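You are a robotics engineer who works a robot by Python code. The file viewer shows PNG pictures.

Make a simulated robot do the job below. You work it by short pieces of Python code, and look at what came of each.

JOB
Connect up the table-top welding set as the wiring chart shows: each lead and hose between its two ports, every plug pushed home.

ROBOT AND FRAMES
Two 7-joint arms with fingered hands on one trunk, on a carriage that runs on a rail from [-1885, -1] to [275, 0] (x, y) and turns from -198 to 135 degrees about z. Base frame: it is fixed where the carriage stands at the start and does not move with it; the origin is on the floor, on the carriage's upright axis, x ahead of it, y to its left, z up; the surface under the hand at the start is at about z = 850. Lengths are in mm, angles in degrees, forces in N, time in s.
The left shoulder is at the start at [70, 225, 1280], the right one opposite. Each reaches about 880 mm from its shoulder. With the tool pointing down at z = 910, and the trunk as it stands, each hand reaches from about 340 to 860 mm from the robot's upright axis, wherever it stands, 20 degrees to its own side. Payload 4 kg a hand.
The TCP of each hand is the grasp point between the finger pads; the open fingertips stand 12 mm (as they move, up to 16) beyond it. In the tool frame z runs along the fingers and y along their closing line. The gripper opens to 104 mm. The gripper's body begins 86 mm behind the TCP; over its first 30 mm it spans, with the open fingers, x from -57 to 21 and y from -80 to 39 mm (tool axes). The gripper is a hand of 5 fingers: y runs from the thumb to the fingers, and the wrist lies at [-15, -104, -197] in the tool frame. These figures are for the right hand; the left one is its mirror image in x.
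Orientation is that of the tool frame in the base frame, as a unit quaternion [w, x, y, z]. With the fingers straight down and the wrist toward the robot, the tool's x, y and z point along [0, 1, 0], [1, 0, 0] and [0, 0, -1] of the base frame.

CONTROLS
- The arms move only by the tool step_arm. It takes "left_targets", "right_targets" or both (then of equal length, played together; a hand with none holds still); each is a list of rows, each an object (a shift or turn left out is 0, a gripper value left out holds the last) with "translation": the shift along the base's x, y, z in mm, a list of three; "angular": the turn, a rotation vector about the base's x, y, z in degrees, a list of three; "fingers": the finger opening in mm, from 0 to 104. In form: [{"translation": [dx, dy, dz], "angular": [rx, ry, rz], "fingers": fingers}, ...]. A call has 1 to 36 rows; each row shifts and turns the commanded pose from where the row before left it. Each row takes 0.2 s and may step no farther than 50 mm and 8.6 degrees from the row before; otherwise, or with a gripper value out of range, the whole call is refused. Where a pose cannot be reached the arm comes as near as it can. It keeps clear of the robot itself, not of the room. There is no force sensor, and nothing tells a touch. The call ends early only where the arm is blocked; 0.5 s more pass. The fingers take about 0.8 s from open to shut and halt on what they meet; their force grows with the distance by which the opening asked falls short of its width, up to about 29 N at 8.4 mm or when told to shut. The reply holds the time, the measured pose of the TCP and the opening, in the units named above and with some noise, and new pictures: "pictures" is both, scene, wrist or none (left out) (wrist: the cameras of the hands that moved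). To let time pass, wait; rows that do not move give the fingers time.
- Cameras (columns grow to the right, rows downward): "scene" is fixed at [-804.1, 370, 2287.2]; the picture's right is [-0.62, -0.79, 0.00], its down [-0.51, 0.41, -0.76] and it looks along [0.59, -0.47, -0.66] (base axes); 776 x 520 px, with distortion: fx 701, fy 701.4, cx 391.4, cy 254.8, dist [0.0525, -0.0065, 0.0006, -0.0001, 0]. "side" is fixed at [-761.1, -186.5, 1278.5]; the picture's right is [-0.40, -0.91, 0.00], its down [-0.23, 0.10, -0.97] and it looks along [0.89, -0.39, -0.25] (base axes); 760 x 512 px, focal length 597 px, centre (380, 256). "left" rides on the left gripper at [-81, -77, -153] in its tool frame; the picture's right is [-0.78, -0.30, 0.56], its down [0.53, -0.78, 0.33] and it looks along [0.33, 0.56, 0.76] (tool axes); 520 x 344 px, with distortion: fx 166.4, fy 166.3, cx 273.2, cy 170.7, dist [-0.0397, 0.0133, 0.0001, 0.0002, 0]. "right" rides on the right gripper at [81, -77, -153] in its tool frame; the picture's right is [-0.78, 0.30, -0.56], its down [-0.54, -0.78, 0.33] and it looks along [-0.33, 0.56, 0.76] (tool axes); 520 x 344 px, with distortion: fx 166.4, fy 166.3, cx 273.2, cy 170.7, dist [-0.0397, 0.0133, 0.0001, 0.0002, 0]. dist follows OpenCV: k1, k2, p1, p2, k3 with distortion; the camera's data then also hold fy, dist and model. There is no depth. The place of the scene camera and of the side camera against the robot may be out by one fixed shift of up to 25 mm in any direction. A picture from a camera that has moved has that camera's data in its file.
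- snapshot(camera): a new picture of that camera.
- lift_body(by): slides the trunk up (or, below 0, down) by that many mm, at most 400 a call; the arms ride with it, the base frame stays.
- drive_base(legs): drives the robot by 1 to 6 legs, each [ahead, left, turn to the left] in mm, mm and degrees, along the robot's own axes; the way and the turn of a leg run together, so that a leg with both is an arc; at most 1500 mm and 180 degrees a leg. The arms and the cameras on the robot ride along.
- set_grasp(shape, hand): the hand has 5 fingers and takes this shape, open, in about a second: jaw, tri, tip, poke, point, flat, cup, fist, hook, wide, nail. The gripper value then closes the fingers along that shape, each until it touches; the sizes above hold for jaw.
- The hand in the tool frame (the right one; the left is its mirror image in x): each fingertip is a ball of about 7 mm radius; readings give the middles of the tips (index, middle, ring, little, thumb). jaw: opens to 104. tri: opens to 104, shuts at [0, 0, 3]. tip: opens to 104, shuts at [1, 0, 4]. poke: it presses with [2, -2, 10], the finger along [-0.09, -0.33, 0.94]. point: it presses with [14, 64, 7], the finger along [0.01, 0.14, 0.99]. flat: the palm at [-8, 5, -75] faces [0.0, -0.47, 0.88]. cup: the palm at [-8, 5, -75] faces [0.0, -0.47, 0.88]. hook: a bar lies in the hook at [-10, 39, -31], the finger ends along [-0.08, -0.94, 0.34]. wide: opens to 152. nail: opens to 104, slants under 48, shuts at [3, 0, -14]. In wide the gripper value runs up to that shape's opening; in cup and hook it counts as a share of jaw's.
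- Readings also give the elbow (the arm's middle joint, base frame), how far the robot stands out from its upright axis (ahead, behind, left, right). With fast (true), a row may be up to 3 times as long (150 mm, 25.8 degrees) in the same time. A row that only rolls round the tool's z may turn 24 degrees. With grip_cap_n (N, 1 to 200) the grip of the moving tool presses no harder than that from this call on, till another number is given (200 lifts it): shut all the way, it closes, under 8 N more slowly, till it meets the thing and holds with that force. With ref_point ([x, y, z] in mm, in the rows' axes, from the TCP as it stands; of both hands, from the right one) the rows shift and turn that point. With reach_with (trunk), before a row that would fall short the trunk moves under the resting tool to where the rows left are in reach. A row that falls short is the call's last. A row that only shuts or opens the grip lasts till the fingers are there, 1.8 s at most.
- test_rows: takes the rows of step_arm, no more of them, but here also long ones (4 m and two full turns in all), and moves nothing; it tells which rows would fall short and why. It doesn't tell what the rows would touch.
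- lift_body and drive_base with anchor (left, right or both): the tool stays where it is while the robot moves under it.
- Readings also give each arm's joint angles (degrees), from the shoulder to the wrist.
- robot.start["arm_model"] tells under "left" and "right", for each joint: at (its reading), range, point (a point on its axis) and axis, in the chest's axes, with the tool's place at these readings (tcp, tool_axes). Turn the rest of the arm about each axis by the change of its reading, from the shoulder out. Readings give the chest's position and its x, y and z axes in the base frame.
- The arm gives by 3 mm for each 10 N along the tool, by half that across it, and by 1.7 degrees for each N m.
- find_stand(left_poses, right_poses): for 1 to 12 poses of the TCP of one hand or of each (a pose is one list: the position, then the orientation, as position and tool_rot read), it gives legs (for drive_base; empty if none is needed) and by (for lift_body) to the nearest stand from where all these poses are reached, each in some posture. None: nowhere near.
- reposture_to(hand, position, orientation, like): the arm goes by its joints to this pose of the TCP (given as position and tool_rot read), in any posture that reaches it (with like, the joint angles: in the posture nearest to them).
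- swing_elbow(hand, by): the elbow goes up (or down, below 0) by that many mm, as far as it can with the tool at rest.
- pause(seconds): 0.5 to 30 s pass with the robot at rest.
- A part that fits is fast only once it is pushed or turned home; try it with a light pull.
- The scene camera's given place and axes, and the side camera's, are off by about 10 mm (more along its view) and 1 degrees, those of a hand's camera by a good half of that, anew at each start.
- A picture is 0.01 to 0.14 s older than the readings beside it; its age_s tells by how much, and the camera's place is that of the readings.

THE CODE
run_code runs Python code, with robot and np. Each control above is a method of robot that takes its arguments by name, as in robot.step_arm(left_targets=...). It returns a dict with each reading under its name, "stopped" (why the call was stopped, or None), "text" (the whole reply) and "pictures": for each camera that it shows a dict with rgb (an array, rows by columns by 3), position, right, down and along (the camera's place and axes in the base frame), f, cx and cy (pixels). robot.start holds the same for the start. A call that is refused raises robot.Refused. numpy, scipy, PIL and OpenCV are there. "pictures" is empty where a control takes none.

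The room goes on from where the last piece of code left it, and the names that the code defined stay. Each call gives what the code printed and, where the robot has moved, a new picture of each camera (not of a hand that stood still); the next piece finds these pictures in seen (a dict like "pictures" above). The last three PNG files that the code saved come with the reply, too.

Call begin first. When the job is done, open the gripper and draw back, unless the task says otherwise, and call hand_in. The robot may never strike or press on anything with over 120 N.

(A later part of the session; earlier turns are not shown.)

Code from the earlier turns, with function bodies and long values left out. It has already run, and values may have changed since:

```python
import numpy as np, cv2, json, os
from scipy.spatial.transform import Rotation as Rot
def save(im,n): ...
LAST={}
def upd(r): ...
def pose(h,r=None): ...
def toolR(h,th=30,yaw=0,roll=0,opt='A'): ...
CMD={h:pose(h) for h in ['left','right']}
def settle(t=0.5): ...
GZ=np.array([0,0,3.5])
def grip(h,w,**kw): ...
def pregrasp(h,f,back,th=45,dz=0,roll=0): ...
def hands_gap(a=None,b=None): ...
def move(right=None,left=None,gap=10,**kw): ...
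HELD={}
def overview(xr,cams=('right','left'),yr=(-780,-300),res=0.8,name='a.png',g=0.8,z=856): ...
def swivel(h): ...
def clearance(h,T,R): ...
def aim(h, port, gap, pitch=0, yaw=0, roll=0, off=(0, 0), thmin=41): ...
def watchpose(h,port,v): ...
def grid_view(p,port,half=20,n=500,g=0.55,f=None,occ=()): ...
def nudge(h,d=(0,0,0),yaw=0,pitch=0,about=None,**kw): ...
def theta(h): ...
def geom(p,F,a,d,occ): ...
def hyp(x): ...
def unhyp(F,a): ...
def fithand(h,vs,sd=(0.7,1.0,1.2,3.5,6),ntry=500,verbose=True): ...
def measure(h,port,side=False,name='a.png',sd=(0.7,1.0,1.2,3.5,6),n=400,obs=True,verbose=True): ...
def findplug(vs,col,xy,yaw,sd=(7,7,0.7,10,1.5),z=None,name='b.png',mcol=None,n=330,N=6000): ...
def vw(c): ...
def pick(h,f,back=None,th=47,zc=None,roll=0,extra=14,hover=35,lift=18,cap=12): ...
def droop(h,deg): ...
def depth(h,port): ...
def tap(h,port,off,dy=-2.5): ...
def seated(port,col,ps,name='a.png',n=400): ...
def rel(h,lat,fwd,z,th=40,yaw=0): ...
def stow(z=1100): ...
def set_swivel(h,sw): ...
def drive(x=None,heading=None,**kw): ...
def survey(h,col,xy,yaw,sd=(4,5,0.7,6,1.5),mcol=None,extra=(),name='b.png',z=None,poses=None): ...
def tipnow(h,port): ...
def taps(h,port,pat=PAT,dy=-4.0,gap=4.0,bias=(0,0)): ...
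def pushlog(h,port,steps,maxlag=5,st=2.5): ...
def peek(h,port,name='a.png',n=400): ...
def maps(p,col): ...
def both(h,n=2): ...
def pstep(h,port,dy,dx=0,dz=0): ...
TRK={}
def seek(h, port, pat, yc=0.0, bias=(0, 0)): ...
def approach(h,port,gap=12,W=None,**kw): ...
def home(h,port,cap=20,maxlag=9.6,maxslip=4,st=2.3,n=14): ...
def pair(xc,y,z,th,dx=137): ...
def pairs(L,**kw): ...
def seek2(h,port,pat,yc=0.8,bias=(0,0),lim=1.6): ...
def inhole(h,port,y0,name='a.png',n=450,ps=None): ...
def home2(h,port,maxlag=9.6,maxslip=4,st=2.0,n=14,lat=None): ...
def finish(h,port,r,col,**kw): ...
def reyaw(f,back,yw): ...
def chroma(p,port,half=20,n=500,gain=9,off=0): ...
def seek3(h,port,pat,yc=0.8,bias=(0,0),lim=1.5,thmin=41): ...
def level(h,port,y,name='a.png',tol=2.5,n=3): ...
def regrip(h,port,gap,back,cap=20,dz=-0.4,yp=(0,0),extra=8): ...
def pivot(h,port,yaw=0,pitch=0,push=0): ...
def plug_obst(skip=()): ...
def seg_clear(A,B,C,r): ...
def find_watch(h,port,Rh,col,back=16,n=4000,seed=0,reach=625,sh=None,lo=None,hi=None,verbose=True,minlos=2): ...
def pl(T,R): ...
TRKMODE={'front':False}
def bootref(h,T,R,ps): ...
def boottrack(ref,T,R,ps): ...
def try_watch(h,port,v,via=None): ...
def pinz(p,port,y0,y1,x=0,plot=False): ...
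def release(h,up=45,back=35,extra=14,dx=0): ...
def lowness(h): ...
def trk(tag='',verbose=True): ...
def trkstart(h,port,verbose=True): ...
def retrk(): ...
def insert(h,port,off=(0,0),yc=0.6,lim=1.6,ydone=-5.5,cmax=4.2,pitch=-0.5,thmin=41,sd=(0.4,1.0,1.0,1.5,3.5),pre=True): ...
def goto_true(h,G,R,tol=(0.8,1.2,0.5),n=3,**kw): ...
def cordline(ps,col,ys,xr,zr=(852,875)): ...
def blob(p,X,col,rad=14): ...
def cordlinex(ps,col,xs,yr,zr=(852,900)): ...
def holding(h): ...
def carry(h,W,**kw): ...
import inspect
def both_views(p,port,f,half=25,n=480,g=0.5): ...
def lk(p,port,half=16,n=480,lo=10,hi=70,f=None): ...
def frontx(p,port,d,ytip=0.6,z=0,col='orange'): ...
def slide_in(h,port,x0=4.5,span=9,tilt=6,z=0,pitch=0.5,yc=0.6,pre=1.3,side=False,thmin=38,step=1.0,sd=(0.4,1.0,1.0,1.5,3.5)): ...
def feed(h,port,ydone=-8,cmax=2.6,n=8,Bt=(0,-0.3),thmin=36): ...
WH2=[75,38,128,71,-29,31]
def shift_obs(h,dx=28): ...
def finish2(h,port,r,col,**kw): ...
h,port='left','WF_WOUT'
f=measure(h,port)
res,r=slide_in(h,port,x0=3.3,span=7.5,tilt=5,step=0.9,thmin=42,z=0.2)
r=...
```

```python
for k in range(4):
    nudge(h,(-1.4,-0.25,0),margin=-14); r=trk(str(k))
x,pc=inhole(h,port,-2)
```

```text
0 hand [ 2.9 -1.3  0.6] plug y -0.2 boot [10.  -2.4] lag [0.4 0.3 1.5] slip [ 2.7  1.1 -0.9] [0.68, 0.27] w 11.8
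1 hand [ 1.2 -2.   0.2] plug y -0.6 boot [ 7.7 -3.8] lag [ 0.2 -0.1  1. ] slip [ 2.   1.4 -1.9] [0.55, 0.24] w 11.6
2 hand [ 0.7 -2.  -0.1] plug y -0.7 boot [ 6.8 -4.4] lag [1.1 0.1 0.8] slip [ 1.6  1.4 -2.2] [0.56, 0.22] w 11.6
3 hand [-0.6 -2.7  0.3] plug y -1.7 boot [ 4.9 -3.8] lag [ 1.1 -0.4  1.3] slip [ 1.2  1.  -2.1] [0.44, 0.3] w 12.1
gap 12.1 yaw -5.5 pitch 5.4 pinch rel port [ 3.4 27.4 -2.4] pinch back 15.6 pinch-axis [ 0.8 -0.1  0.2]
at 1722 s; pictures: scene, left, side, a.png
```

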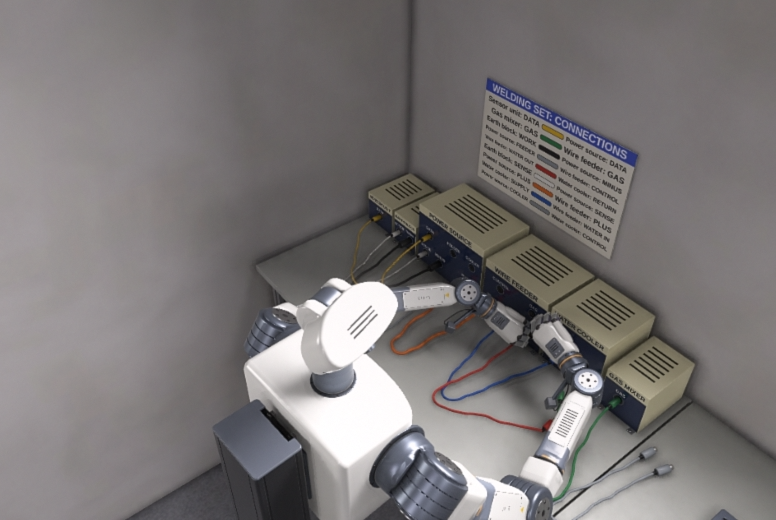

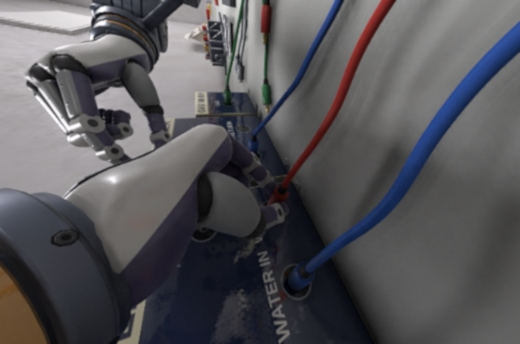

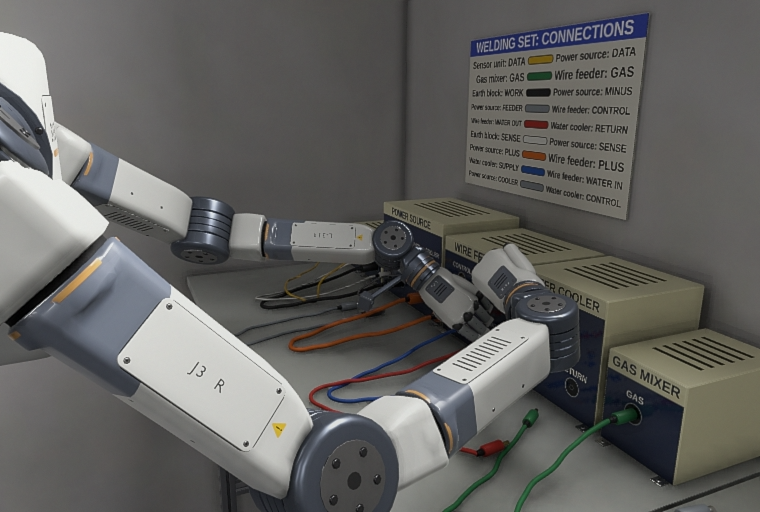

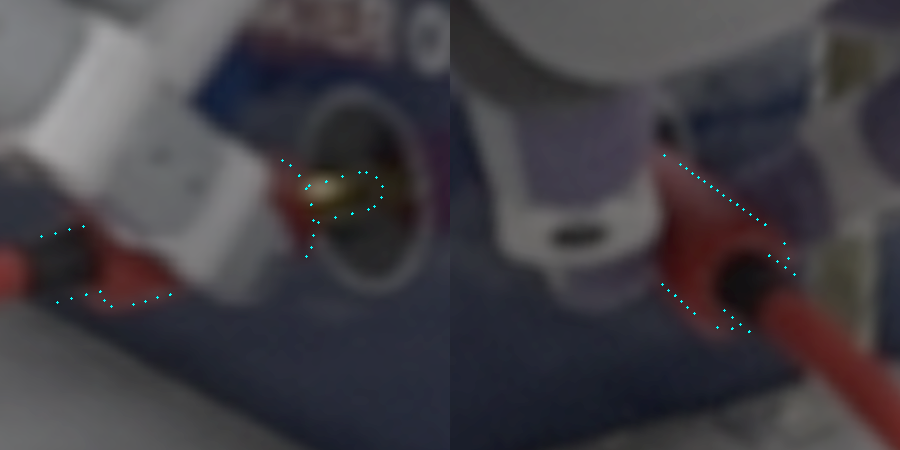

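```python
r=feed(h,port,ydone=-6.5,thmin=40,n=9); x,pc=inhole(h,port,r['y']); print(theta(h),clearance(h,*pose(h))[:2])
```

```text
y -2.0 c 0.5 hand [-0.7 -3.9  0.7] boot [ 3.4 -3.1] slip [0.1 0.7 0.4] [0.11, 0.13]
    y -2.3 c 1.1 hand [-1.3 -3.8  1. ] boot [ 1.2 -2.4] slip [-0.3  0.3  0.3] [0.12, 0.19]
    y -3.4 c 1.3 hand [-0.9 -5.1  1. ] boot [ 0.7 -1.9] slip [-0.1  0.5  0.5] [0.18, 0.26]
    y -4.2 c 1.9 hand [-1.5 -6.1  1.4] boot [-0.4 -0.7] slip [-0.2  0.7  0.7] [0.21, 0.29]
    y -6.8 c 0.7 hand [-0.5 -7.6  1.6] boot [1.1 0.1] slip [ 0.2 -0.5  1.2] [0.24, 0.27]
gap 8.8 yaw -2.2 pitch 0.9 pinch rel port [ 1.  22.4 -0.1] pinch back 13.6 pinch-axis [ 0.1 -0.   0.2]
42.964241334554536 [(np.float64(13.5), 'lilk', 'box'), (np.float64(18.9), 'ringk', 'box')]
at 1727 s; pictures: scene, left, side, a.png
```

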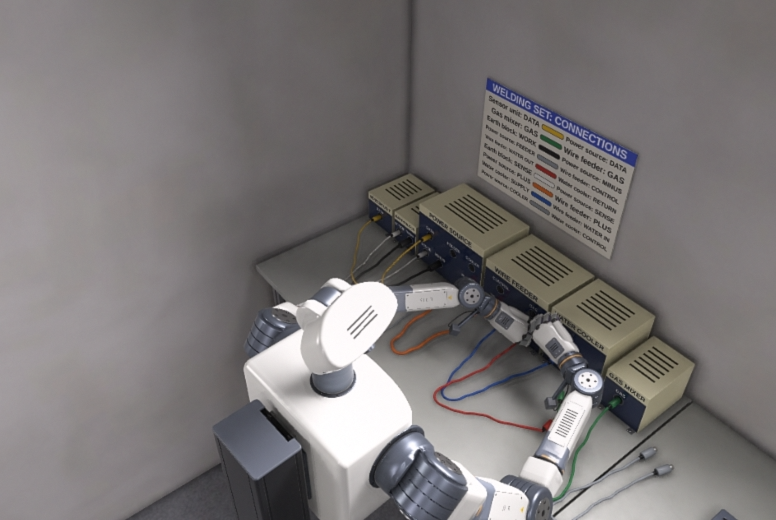

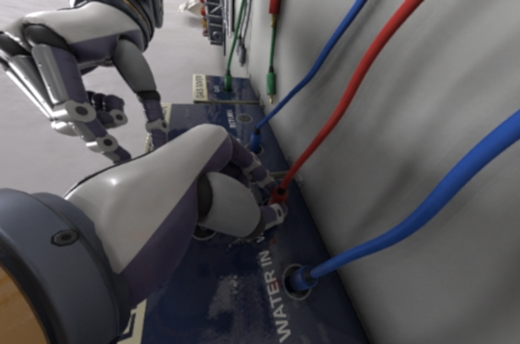

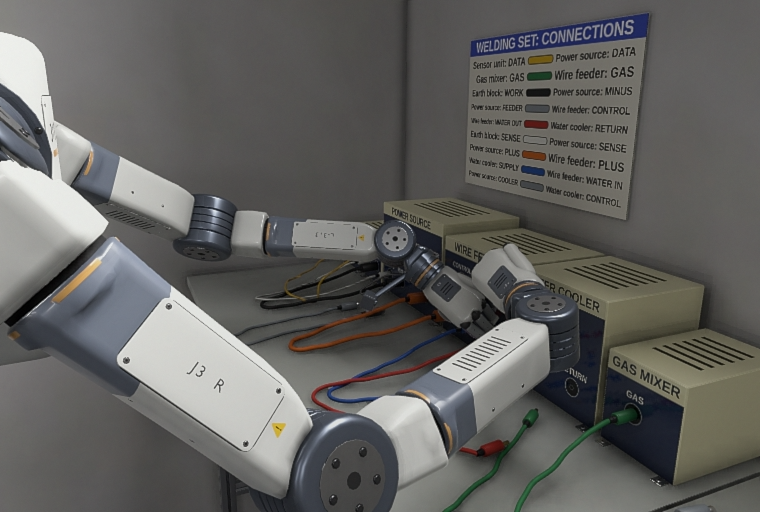

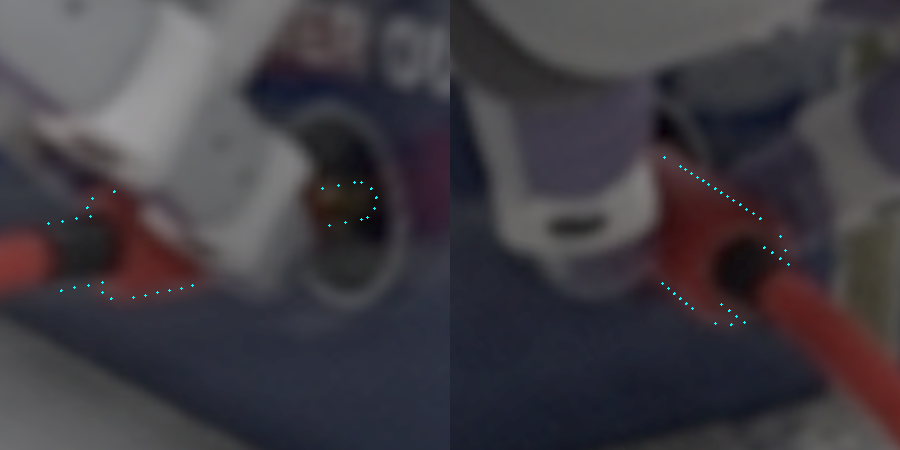

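```python
def refresh(h,port,gap,back,th=46,dz=-0.6):
    d=HELD[h]['d']; r=trk(verbose=False); nudge(h,(0,max(r['lag'][1],0),0),margin=-14)
    grip(h,2*d[0]+9,grip_cap_n=20); settle()
    T,R=CMD[h]; R2=toolR(h,th,0); move(**{h:(T+R@GZ-R2@GZ+[0,2,0],R2)},quiet=True,test=False,margin=-14,step=6,ast=4); settle()
    regrip(h,port,gap,back,cap=20,dz=dz,extra=9)
    return inhole(h,port,gap-d[3])
r=feed(h,port,ydone=-8.5,thmin=42,n=2,cmax=2.2); x,pc=inhole(h,port,r['y'],name=None)
x,pc=refresh(h,port,x[0],18)
```

```text
y -7.6 c 1.2 hand [-1.  -8.9  1.8] boot [-0.2  0.2] slip [-0.2  0.4  0.1] [0.09, 0.1]
    y -7.8 c 2.4 hand [-0.8 -8.8  1.3] boot [-0.  -0.7] slip [-0.3  0.1 -0.3] [0.06, 0.1]
gap 8.5 yaw 0.9 pitch 1.5 pinch rel port [ 0.3 21.1 -0.6] pinch back 12.6 pinch-axis [ 0.6  0.  -0. ]
regrip err [-0.  -0.9  0.2] w 8.1 [-0.7, 9.9, 3.7] [1.2, -12.5, 1.6]
gap 6.8 yaw 1.3 pitch 3.3 pinch rel port [ 0.7 27.6  0.2] pinch back 20.8 pinch-axis [1.3 0.1 1.7]
at 1737 s; pictures: scene, left, side, a.png
```

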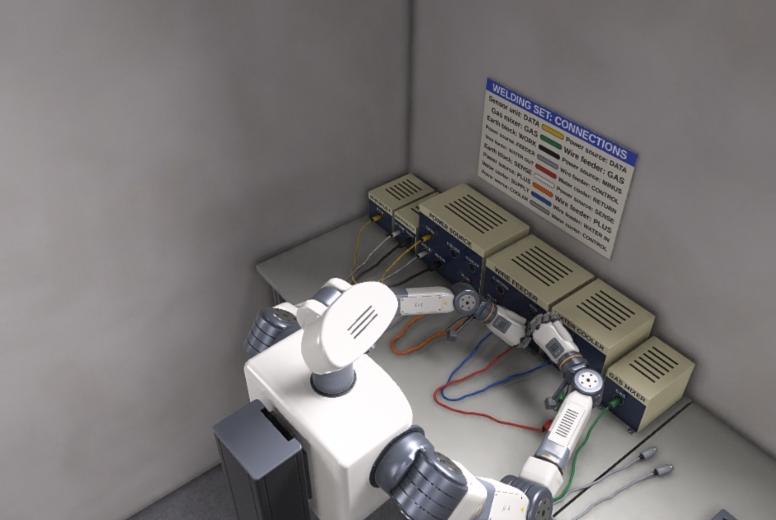

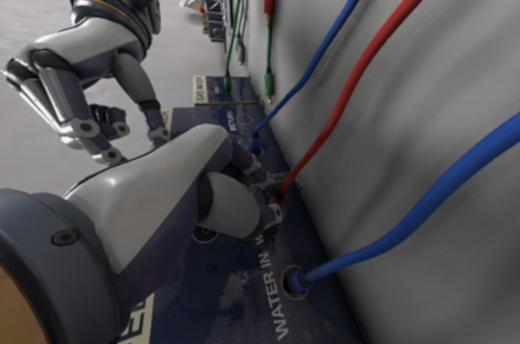

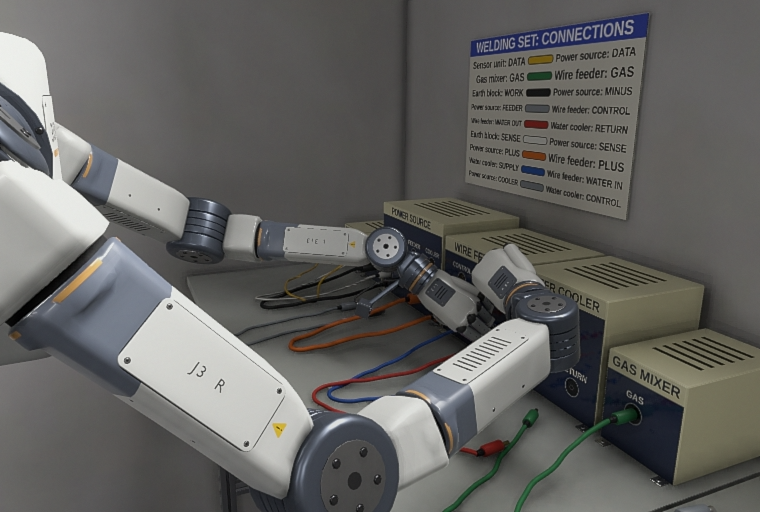

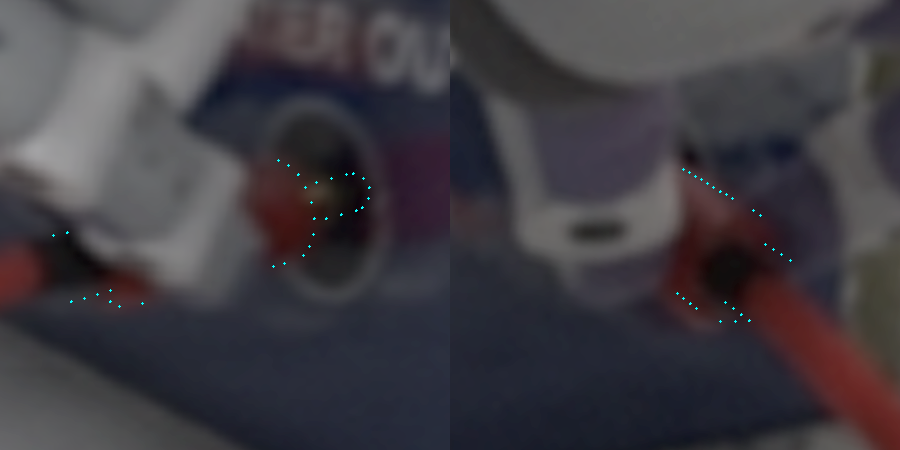

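```python
TRKMODE['front']=True
trkstart(h,port); r0=trk()
r=home2(h,port,maxlag=8.3,maxslip=3.5,st=1.8,lat=(r0['tip'][0]+0.3,r0['tip'][2]+0.7))
TRKMODE['front']=False
```

```text
track from [ 0.  -6.5  0. ] boot [ 0.  38.8  0. ] [342, 244]
 hand [ 0.  -6.5  0. ] plug y -6.5 boot [ 0. -0.] lag [ 0.  0. -0.] slip [ 0.  0. -0.] [0.01, 0.01] w 8.1
0 hand [ 0.1 -6.9  0.5] plug y -7.0 boot [-0.1  0.5] lag [-0.1  1.5  0.1] slip [-0.2 -0.1 -0.1] [0.07, 0.1] w 8.2
1 hand [-0.2 -7.5  0.4] plug y -7.4 boot [-0.1  0.4] lag [-0.4  2.6 -0.1] slip [-0.   0.2 -0.1] [0.09, 0.16] w 8.5
2 hand [-0.1 -8.6  1.5] plug y -8.3 boot [-0.2  1.5] lag [-0.6  3.4  0.8] slip [-0.2  0.2 -0.1] [0.14, 0.33] w 8.5
3 hand [-0.4 -9.   0.9] plug y -8.5 boot [-0.4  1. ] lag [-1.2  4.7  0.8] slip [-0.2  0.5 -0. ] [0.14, 0.34] w 8.6
4 hand [-0.8 -9.7  0.8] plug y -9.2 boot [-1.   0.4] lag [-2.1  5.8  0.8] slip [-0.3  0.5 -0.4] [0.17, 0.42] w 8.4
5 hand [ -0.3 -12.5   0.9] plug y -11.7 boot [-1.3  0.9] lag [-2.3  4.8  1. ] slip [-1.1  0.8 -0.1] [0.24, 0.6] w 8.6
6 hand [  0.1 -13.6   0.9] plug y -13.3 boot [-1.   0.9] lag [-2.3  5.5  1.2] slip [-1.2  0.3 -0.1] [0.3, 0.71] w 8.6
7 hand [ -0.1 -13.9   1.1] plug y -13.4 boot [-1.6  0.7] lag [-2.8  7.1  1.6] slip [-1.6  0.4 -0.6] [0.25, 0.57] w 7.9
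8 hand [ -0.5 -14.6   1.1] plug y -14.5 boot [-2.  1.] lag [-3.4  8.2  1.9] slip [-1.6  0.1 -0.3] [0.33, 0.7] w 10.0
9 hand [ -0.2 -15.5   1.5] plug y -14.9 boot [-2.   1.4] lag [-3.6  9.1  2.5] slip [-1.9  0.6 -0.2] [0.35, 0.82] w 10.4
theta 45.5 [(np.float64(12.9), 'lilk', 'box'), (np.float64(17.4), 'ringk', 'box')]
at 1747 s; pictures: scene, right, left, side, b.png
```

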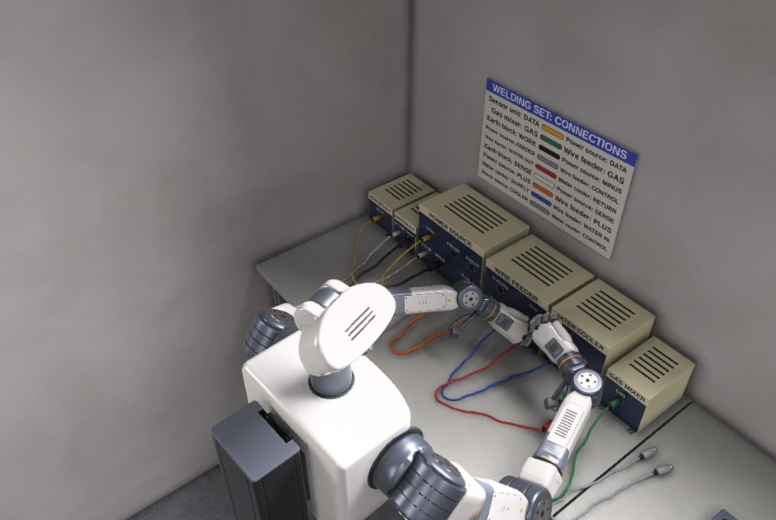

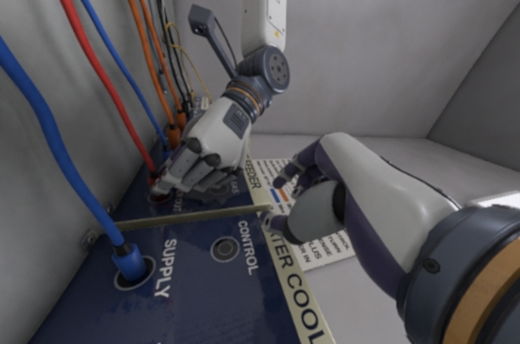

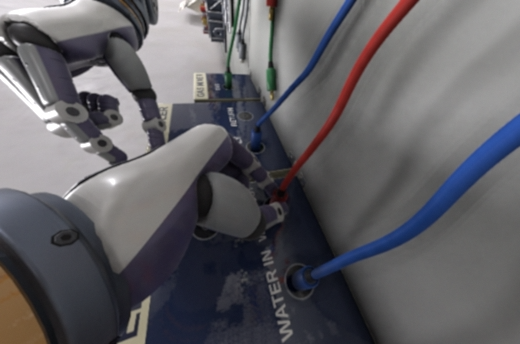

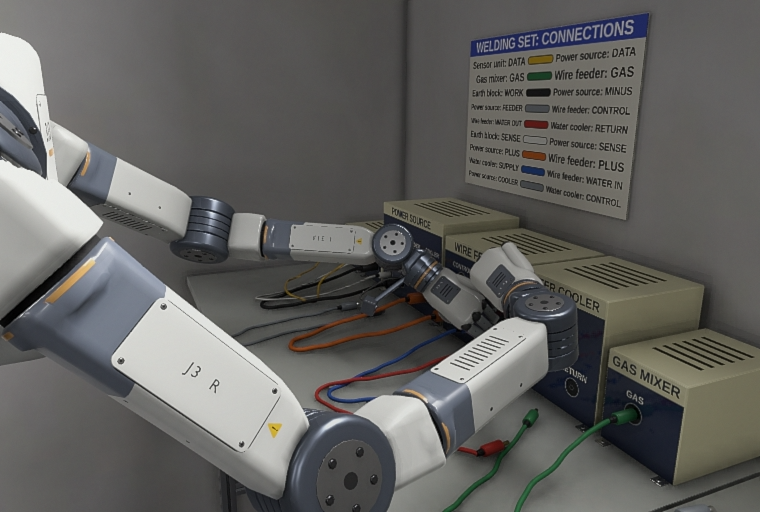

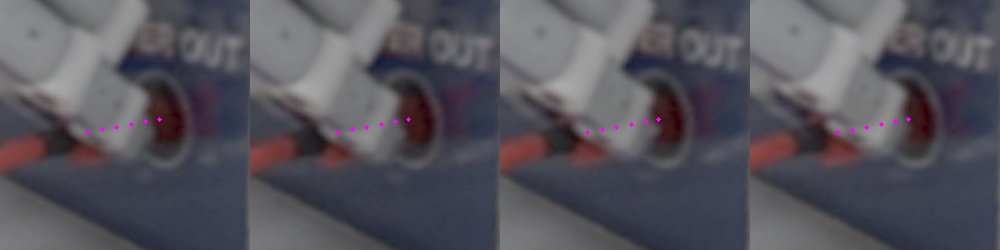

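```python
finish2(h,port,r,'red',up=35,dx=18)
move(left=(np.array([60,-640,990.]),toolR('left',40,0)),quiet=True)
move(right=[(np.array([-130,-660,1030.]),toolR('right',55,10)),(np.array([-170,-560,960.]),toolR('right',28,-15))],quiet=True); settle()
overview((-400,150),cams=('right',),res=0.6,name='b.png'); print(swivel('right'),LAST['right_elbow'])
```

```text
WF_WOUT red gap 1.9 yaw,pitch [ 0.5 -0.7]
(45, 268, 396) [-479.4, -275.7, 1008.8]
at 1758 s; pictures: scene, right, left, side, a.png, b.png
```

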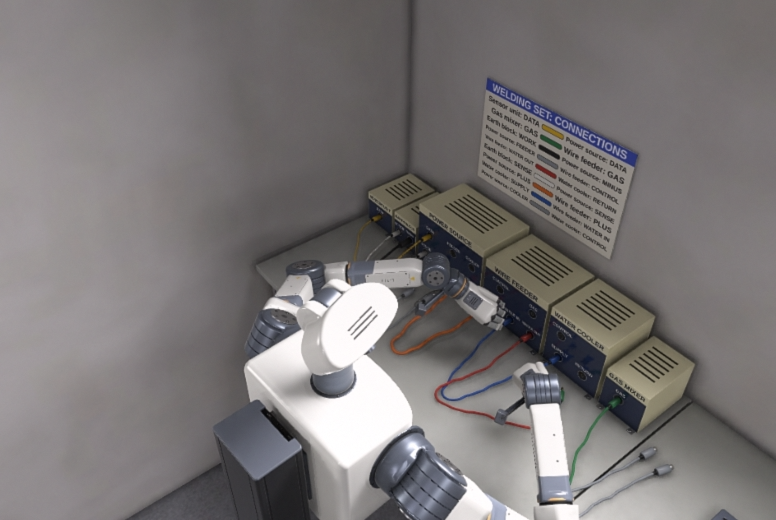

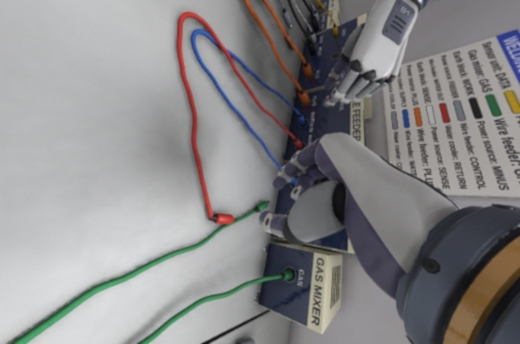

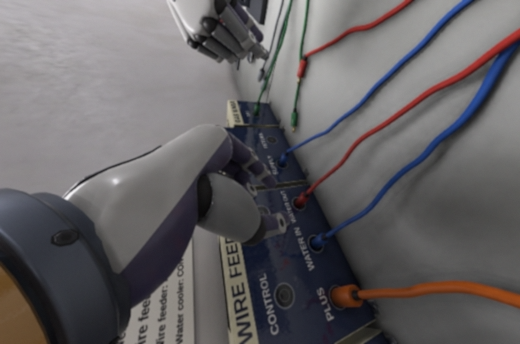

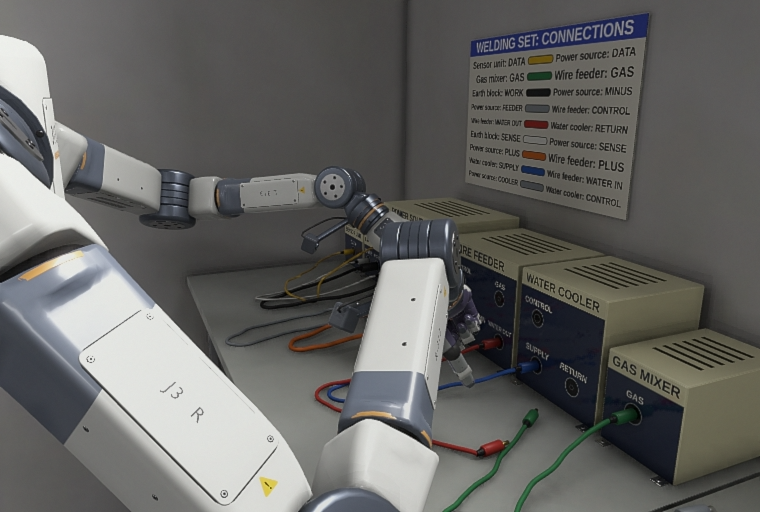

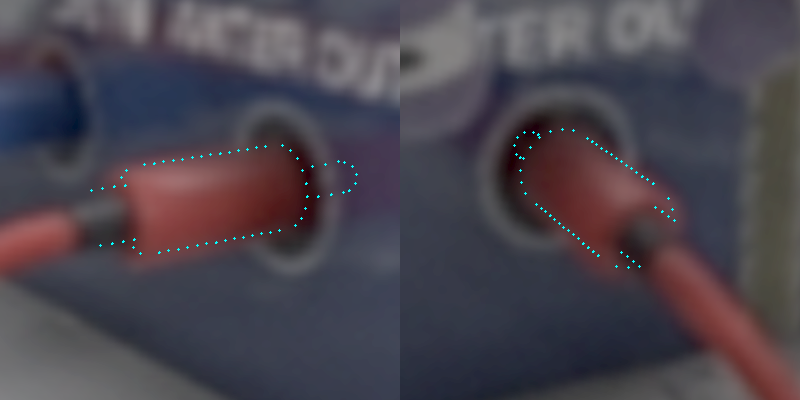

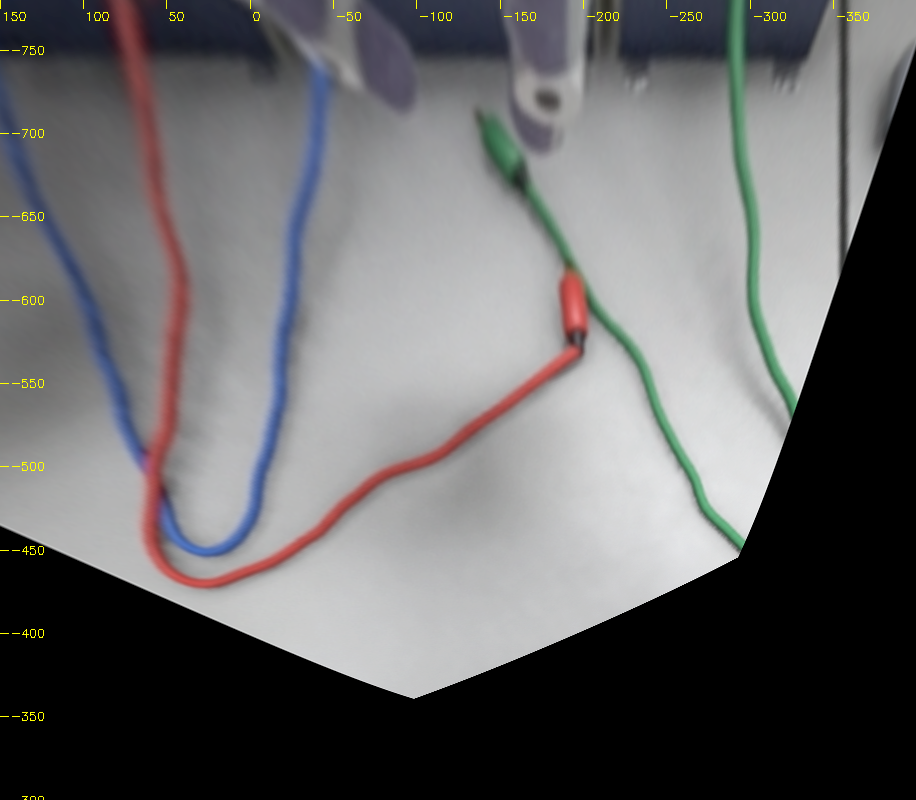

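```python
print(swivel('left'),LAST['left_elbow'])
set_swivel('left',42)
fg=survey('right','green',(-143,-698),30,poses=[((15,0,80),28,10),((0,0,45),45,28)])
T,R=pregrasp('right',fg,16,49); print(clearance('right',T,R)[:3])
v=find_watch('left','WC_RETURN',toolR('left',45,-3),'red',back=16,reach=610,lo=[100,50,30,48,-30,-5.],hi=[170,90,110,60,5,18.],minlos=1)
```

```text
(69, 229, 478) [354.5, -263.3, 1115.1]
left swivel (45, 225, 479) [298.8, -255.3, 1039.7]
green F [-147.2 -695.9  858.5] yp [35.  -0.9] n [55, 49] score 65
[(np.float64(21.8), 'idxk', 'table'), (np.float64(22.4), 'cam', 'table'), (np.float64(29.4), 'thb', 'table')]
[100.0, 50.0, 106.0, 60.0, -13.0, 18.0] (np.float64(2.869946731747679), np.float64(0.4198229120788443), np.float64(0.44669945872574895), np.float64(0.5986604152893309), array([5.5, 1.1, 9.9, 2. , 3.8]), array([-212.,  198.,   86.]), array([207., 166.]), np.float64(29.32967904773526))
at 1764 s; pictures: scene, right, side, b.png
```

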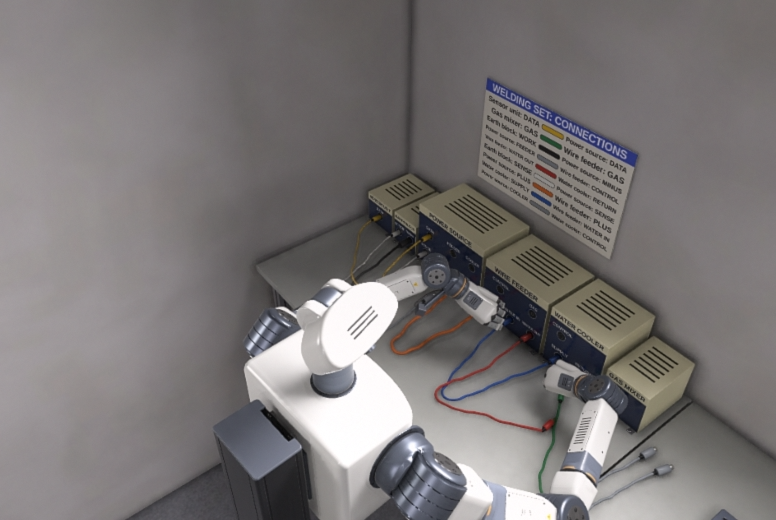

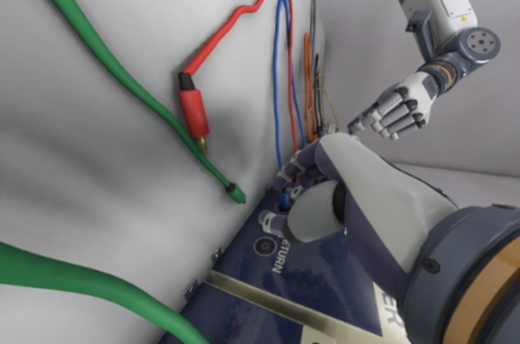

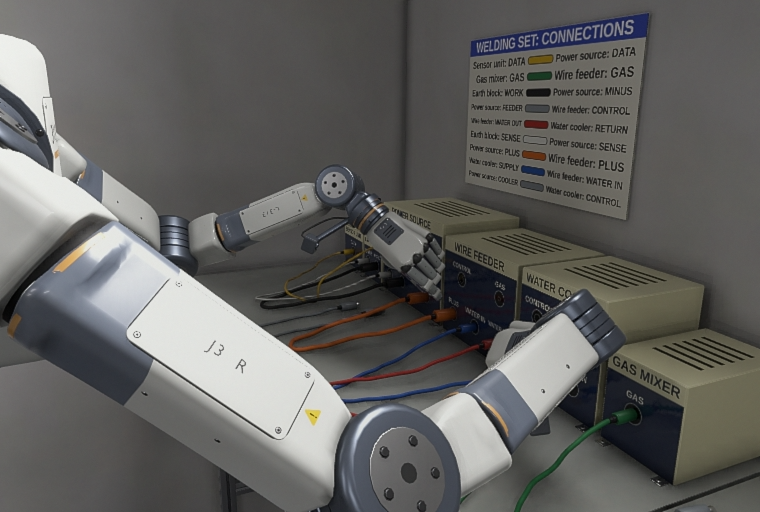

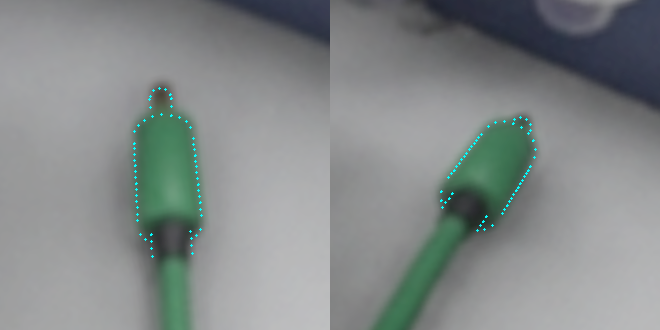

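```python
h='right'
pick(h,fg,back=16,cap=12,th=50,zc=858.2,extra=11,lift=8)
print(holding(h),lowness(h))
carry(h,[(np.array([-205,-675,875.]),toolR(h,49,22)),(np.array([-245,-670,930.]),toolR(h,48,10)),(np.array([-345,-660,950.]),toolR(h,48,0))],step=12,ast=5)
print(holding(h),lowness(h),LAST['right_elbow'])
move(left=(np.array([-165,-590,945.]),toolR('left',28,10)),quiet=True); settle(1)
overview((-400,50),cams=('left',),res=0.6,name='a.png')
```

```text
right pick err [ 0.7 -0.6  0.7] w 10.8 [1.2, 13.3, 3.0] [0.2, -11.4, 2.6]
True (0.0, 16.1)
True (-0.1, 16.4) [-550.8, -227.9, 1035.6]
at 1777 s; pictures: scene, right, left, side, a.png
```

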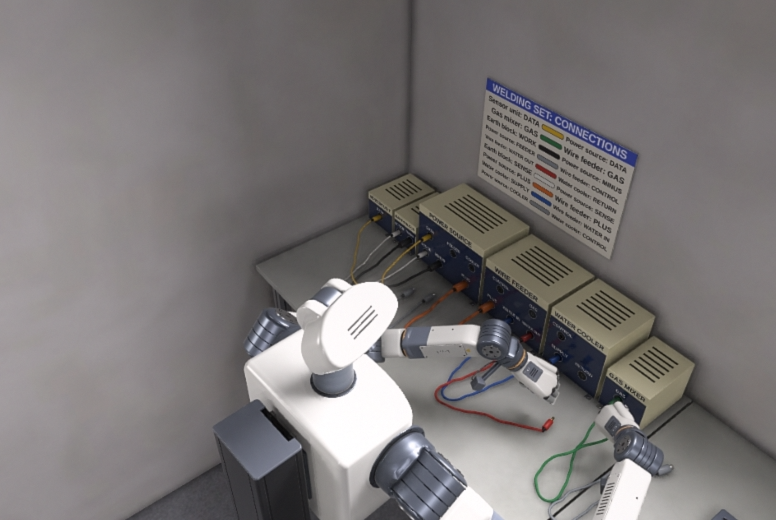

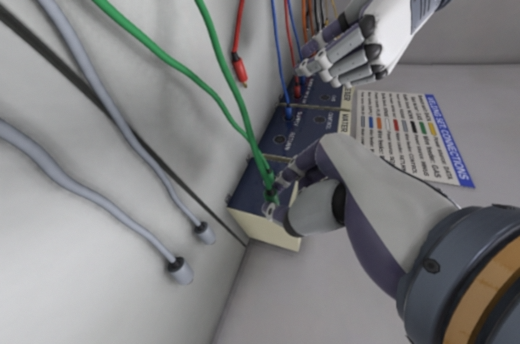

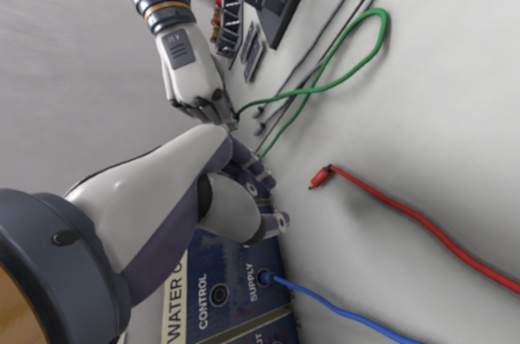

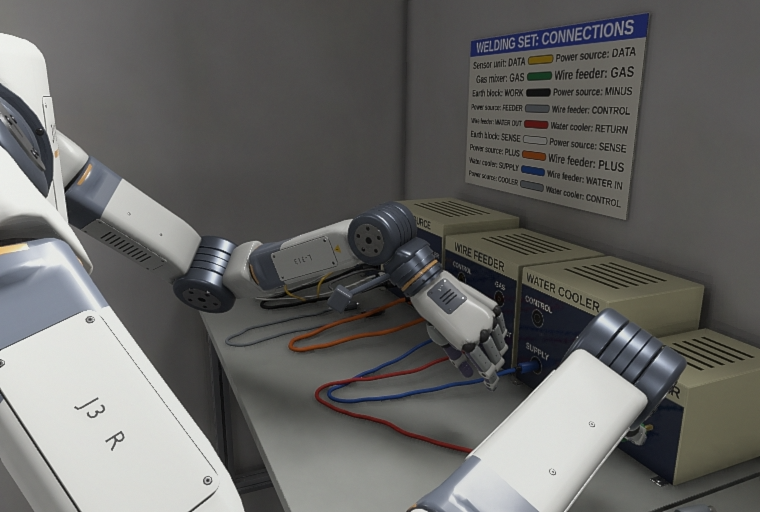

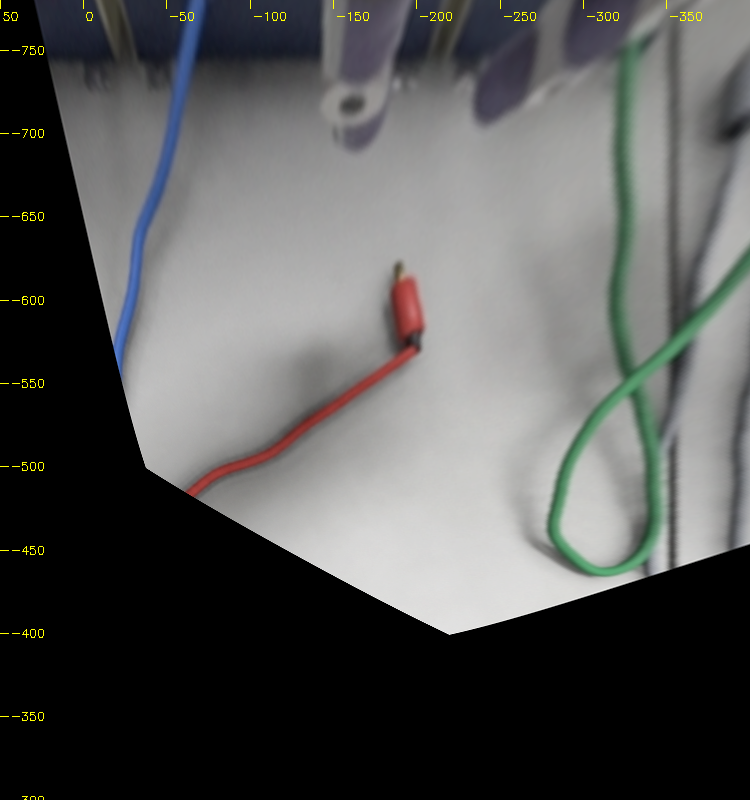

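```python
h,port='left','WC_RETURN'
f=survey(h,'red',(-191,-606),12,extra=('right',))
pick(h,f,back=17,cap=12,th=49,zc=858.2,extra=11)
print(holding(h),lowness(h))
carry(h,[(np.array([-175,-640,892.]),toolR(h,48,5)),(np.array([-163,-685,897.]),toolR(h,47,0))],step=12,ast=5)
WG=[102,56,102,59,-13,17]
print(holding(h),lowness(h),try_watch(h,port,WG))
T,R=aim(h,port,10); move(**{h:(T,R)},step=12,quiet=True)
carry('right',[watchpose(h,port,WG)],step=12,ast=4); settle()
f=measure(h,port); print(lowness(h),theta(h),swivel('right'),LAST['right_elbow'],lowness('right'))
```

```text
red F [-192.2 -604.6  858.1] yp [10.8 -0.3] n [52, 50, 59] score 112
TEST: left hand would fall short: row 1 (row 1: joint 5, 7 at its end (1 is at the shoulder); short by 12.0 mm and 5.0 degrees; another posture of the arm reaches the last pose; with reach_with the robot looks for a place from which the rows are in reach)
left fingertips at the last pose, as now bent (base frame): [[-217.0, -591.0, 870.0], [-198.0, -554.0, 909.0], [-195.0, -558.0, 927.0], [-193.0, -560.0, 941.0], [-175.0, -582.0, 871.0]]
Traceback (most recent call last):
  File "code267", line 3, in <module>
    pick(h,f,back=17,cap=12,th=49,zc=858.2,extra=11)
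    ~~~~^^^^^^^^^^^^^^^^^^^^^^^^^^^^^^^^^^^^^^^^^^^^
  File "code31", line 52, in move
    return _move2(right=right,left=left,**kw)
  File "code24", line 34, in move
    return _move(right=right,left=left,**kw)
  File "code8", line 36, in move
    print('TEST:',t['text']); raise RuntimeError('rows fall short')
                              ^^^^^^^^^^^^^^^^^^^^^^^^^^^^^^^^^^^^^
RuntimeError: rows fall short
at 1780 s; pictures: scene, left, side, b.png
```

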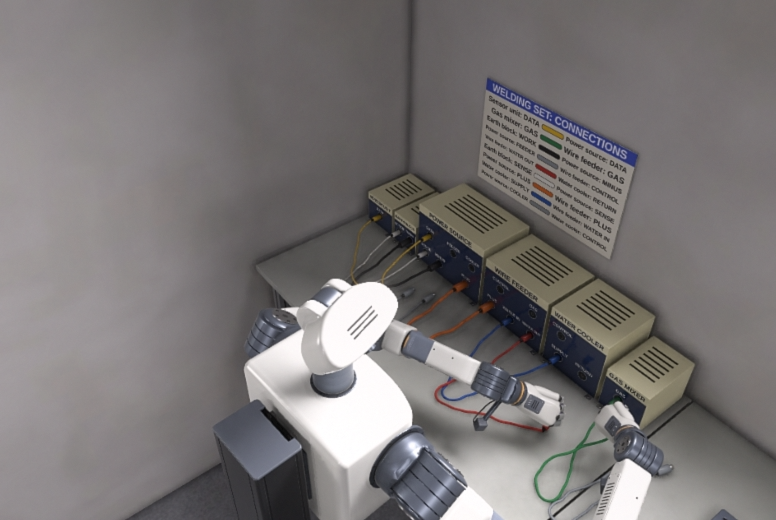

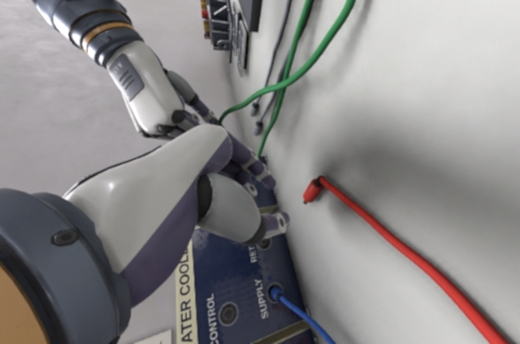

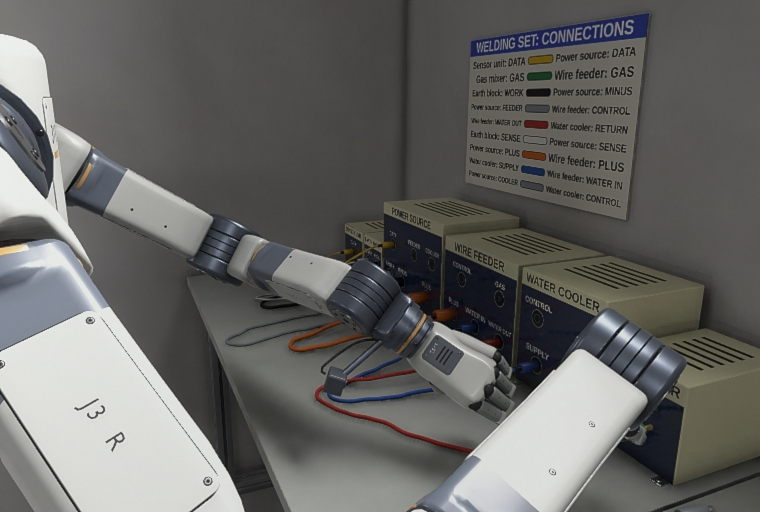

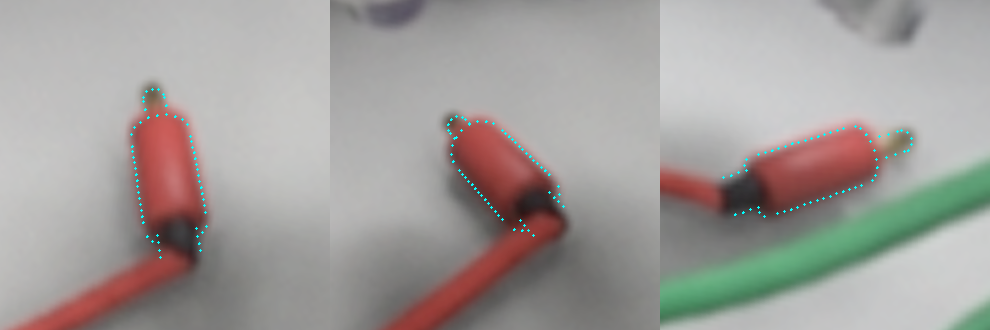

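```python
print({k:v for k,v in LAST.items() if 'joint' in k})
am=robot.start['arm_model']['left']; print(type(am), am.keys() if hasattr(am,'keys') else '')
try: print([j['range'] for j in am['joints']])
except Exception as e: print(am)
print(swivel('left'),LAST['left_elbow'],pose('left')[0],theta('left'))
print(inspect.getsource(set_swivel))
```

```text
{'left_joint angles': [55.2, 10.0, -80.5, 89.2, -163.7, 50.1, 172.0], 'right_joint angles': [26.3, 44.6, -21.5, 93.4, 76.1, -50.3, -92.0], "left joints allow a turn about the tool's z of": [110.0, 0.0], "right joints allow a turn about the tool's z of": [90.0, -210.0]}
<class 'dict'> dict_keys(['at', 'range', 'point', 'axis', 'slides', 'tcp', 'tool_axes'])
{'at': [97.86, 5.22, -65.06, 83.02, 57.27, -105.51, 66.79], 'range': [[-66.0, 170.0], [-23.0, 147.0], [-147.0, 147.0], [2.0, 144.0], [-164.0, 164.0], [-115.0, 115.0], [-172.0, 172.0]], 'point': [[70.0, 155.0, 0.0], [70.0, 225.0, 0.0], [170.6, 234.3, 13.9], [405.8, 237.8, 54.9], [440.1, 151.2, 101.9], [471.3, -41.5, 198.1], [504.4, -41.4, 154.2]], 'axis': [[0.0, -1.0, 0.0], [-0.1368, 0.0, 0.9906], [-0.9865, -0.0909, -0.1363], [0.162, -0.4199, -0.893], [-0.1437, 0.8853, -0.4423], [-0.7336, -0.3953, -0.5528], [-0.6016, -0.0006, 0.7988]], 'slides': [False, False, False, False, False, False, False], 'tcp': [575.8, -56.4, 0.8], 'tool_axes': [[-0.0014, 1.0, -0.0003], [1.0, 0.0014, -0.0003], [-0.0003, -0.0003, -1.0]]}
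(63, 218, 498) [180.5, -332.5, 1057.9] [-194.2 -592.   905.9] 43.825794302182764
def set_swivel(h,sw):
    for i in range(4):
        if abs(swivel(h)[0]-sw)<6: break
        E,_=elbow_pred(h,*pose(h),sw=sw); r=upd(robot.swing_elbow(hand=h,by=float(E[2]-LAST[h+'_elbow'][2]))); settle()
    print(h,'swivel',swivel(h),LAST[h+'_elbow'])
at 1780 s; pictures: none, as the robot has not moved
```

```python
move(left=[(np.array([-165,-590,950.]),toolR('left',32,10)),(np.array([20,-560,1090.]),toolR('left',40,0))],quiet=True); settle()
J=LAST['left_joint angles']; print(J,swivel('left'),hands_gap())
```

```text
[64.6, 46.5, -58.3, 115.2, -109.3, 56.7, 135.7] (69, 264, 391) (np.float64(287.4), 'mcp3', 'idxk')
at 1783 s; pictures: scene, left, side
```

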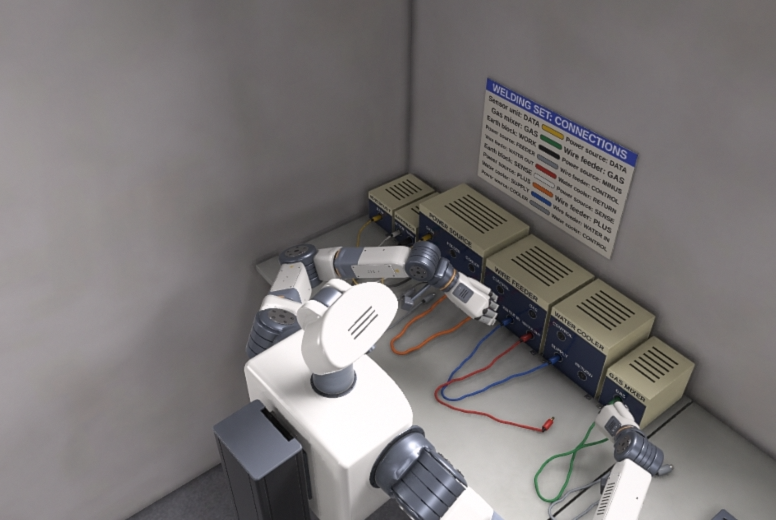

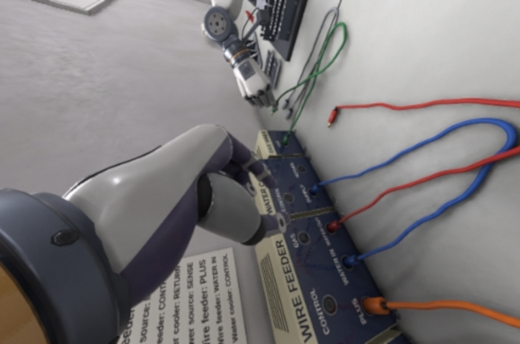

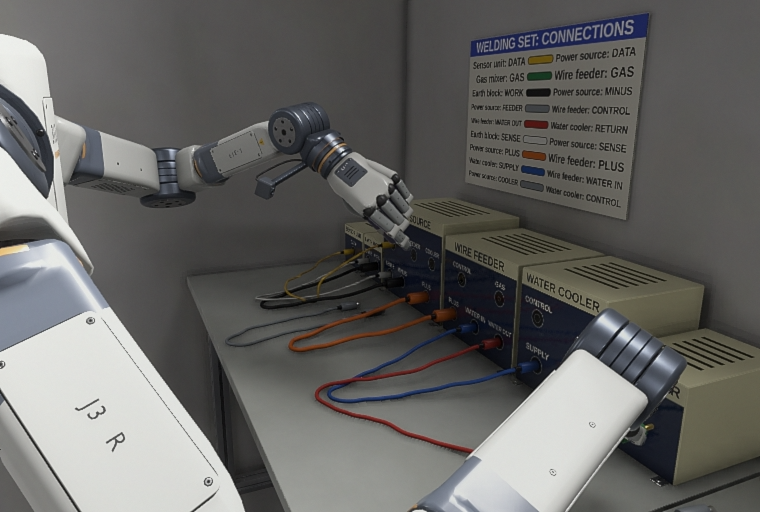

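```python
move(left=(np.array([60,-520,1130.]),toolR('left',40,0)),quiet=True); settle()
set_swivel('left',48)
J=LAST['left_joint angles']; print(J)
T,R=CMD['left']; q=Rot.from_matrix(R).as_quat(); like=J[:4]+[J[4]+180,-J[5],J[6]-180]
r_=upd(robot.reposture_to(hand='left',position=[float(x) for x in T],orientation=[float(q[3]),float(q[0]),float(q[1]),float(q[2])],like=[float(x) for x in like])); settle()
print(r_['stopped'],LAST['left_joint angles'],pose('left')[0],swivel('left'),holding('right'))
```

```text
left swivel (48, 277, 351) [352.3, -243.9, 1087.3]
[47.6, 41.5, -27.8, 122.6, -108.6, 78.1, 129.8]
None [59.7, 52.7, -45.2, 122.2, 77.5, -64.1, -46.4] [  60.8 -520.4 1129.5] (64, 277, 356) False
at 1794 s; pictures: scene, right, left, side
```

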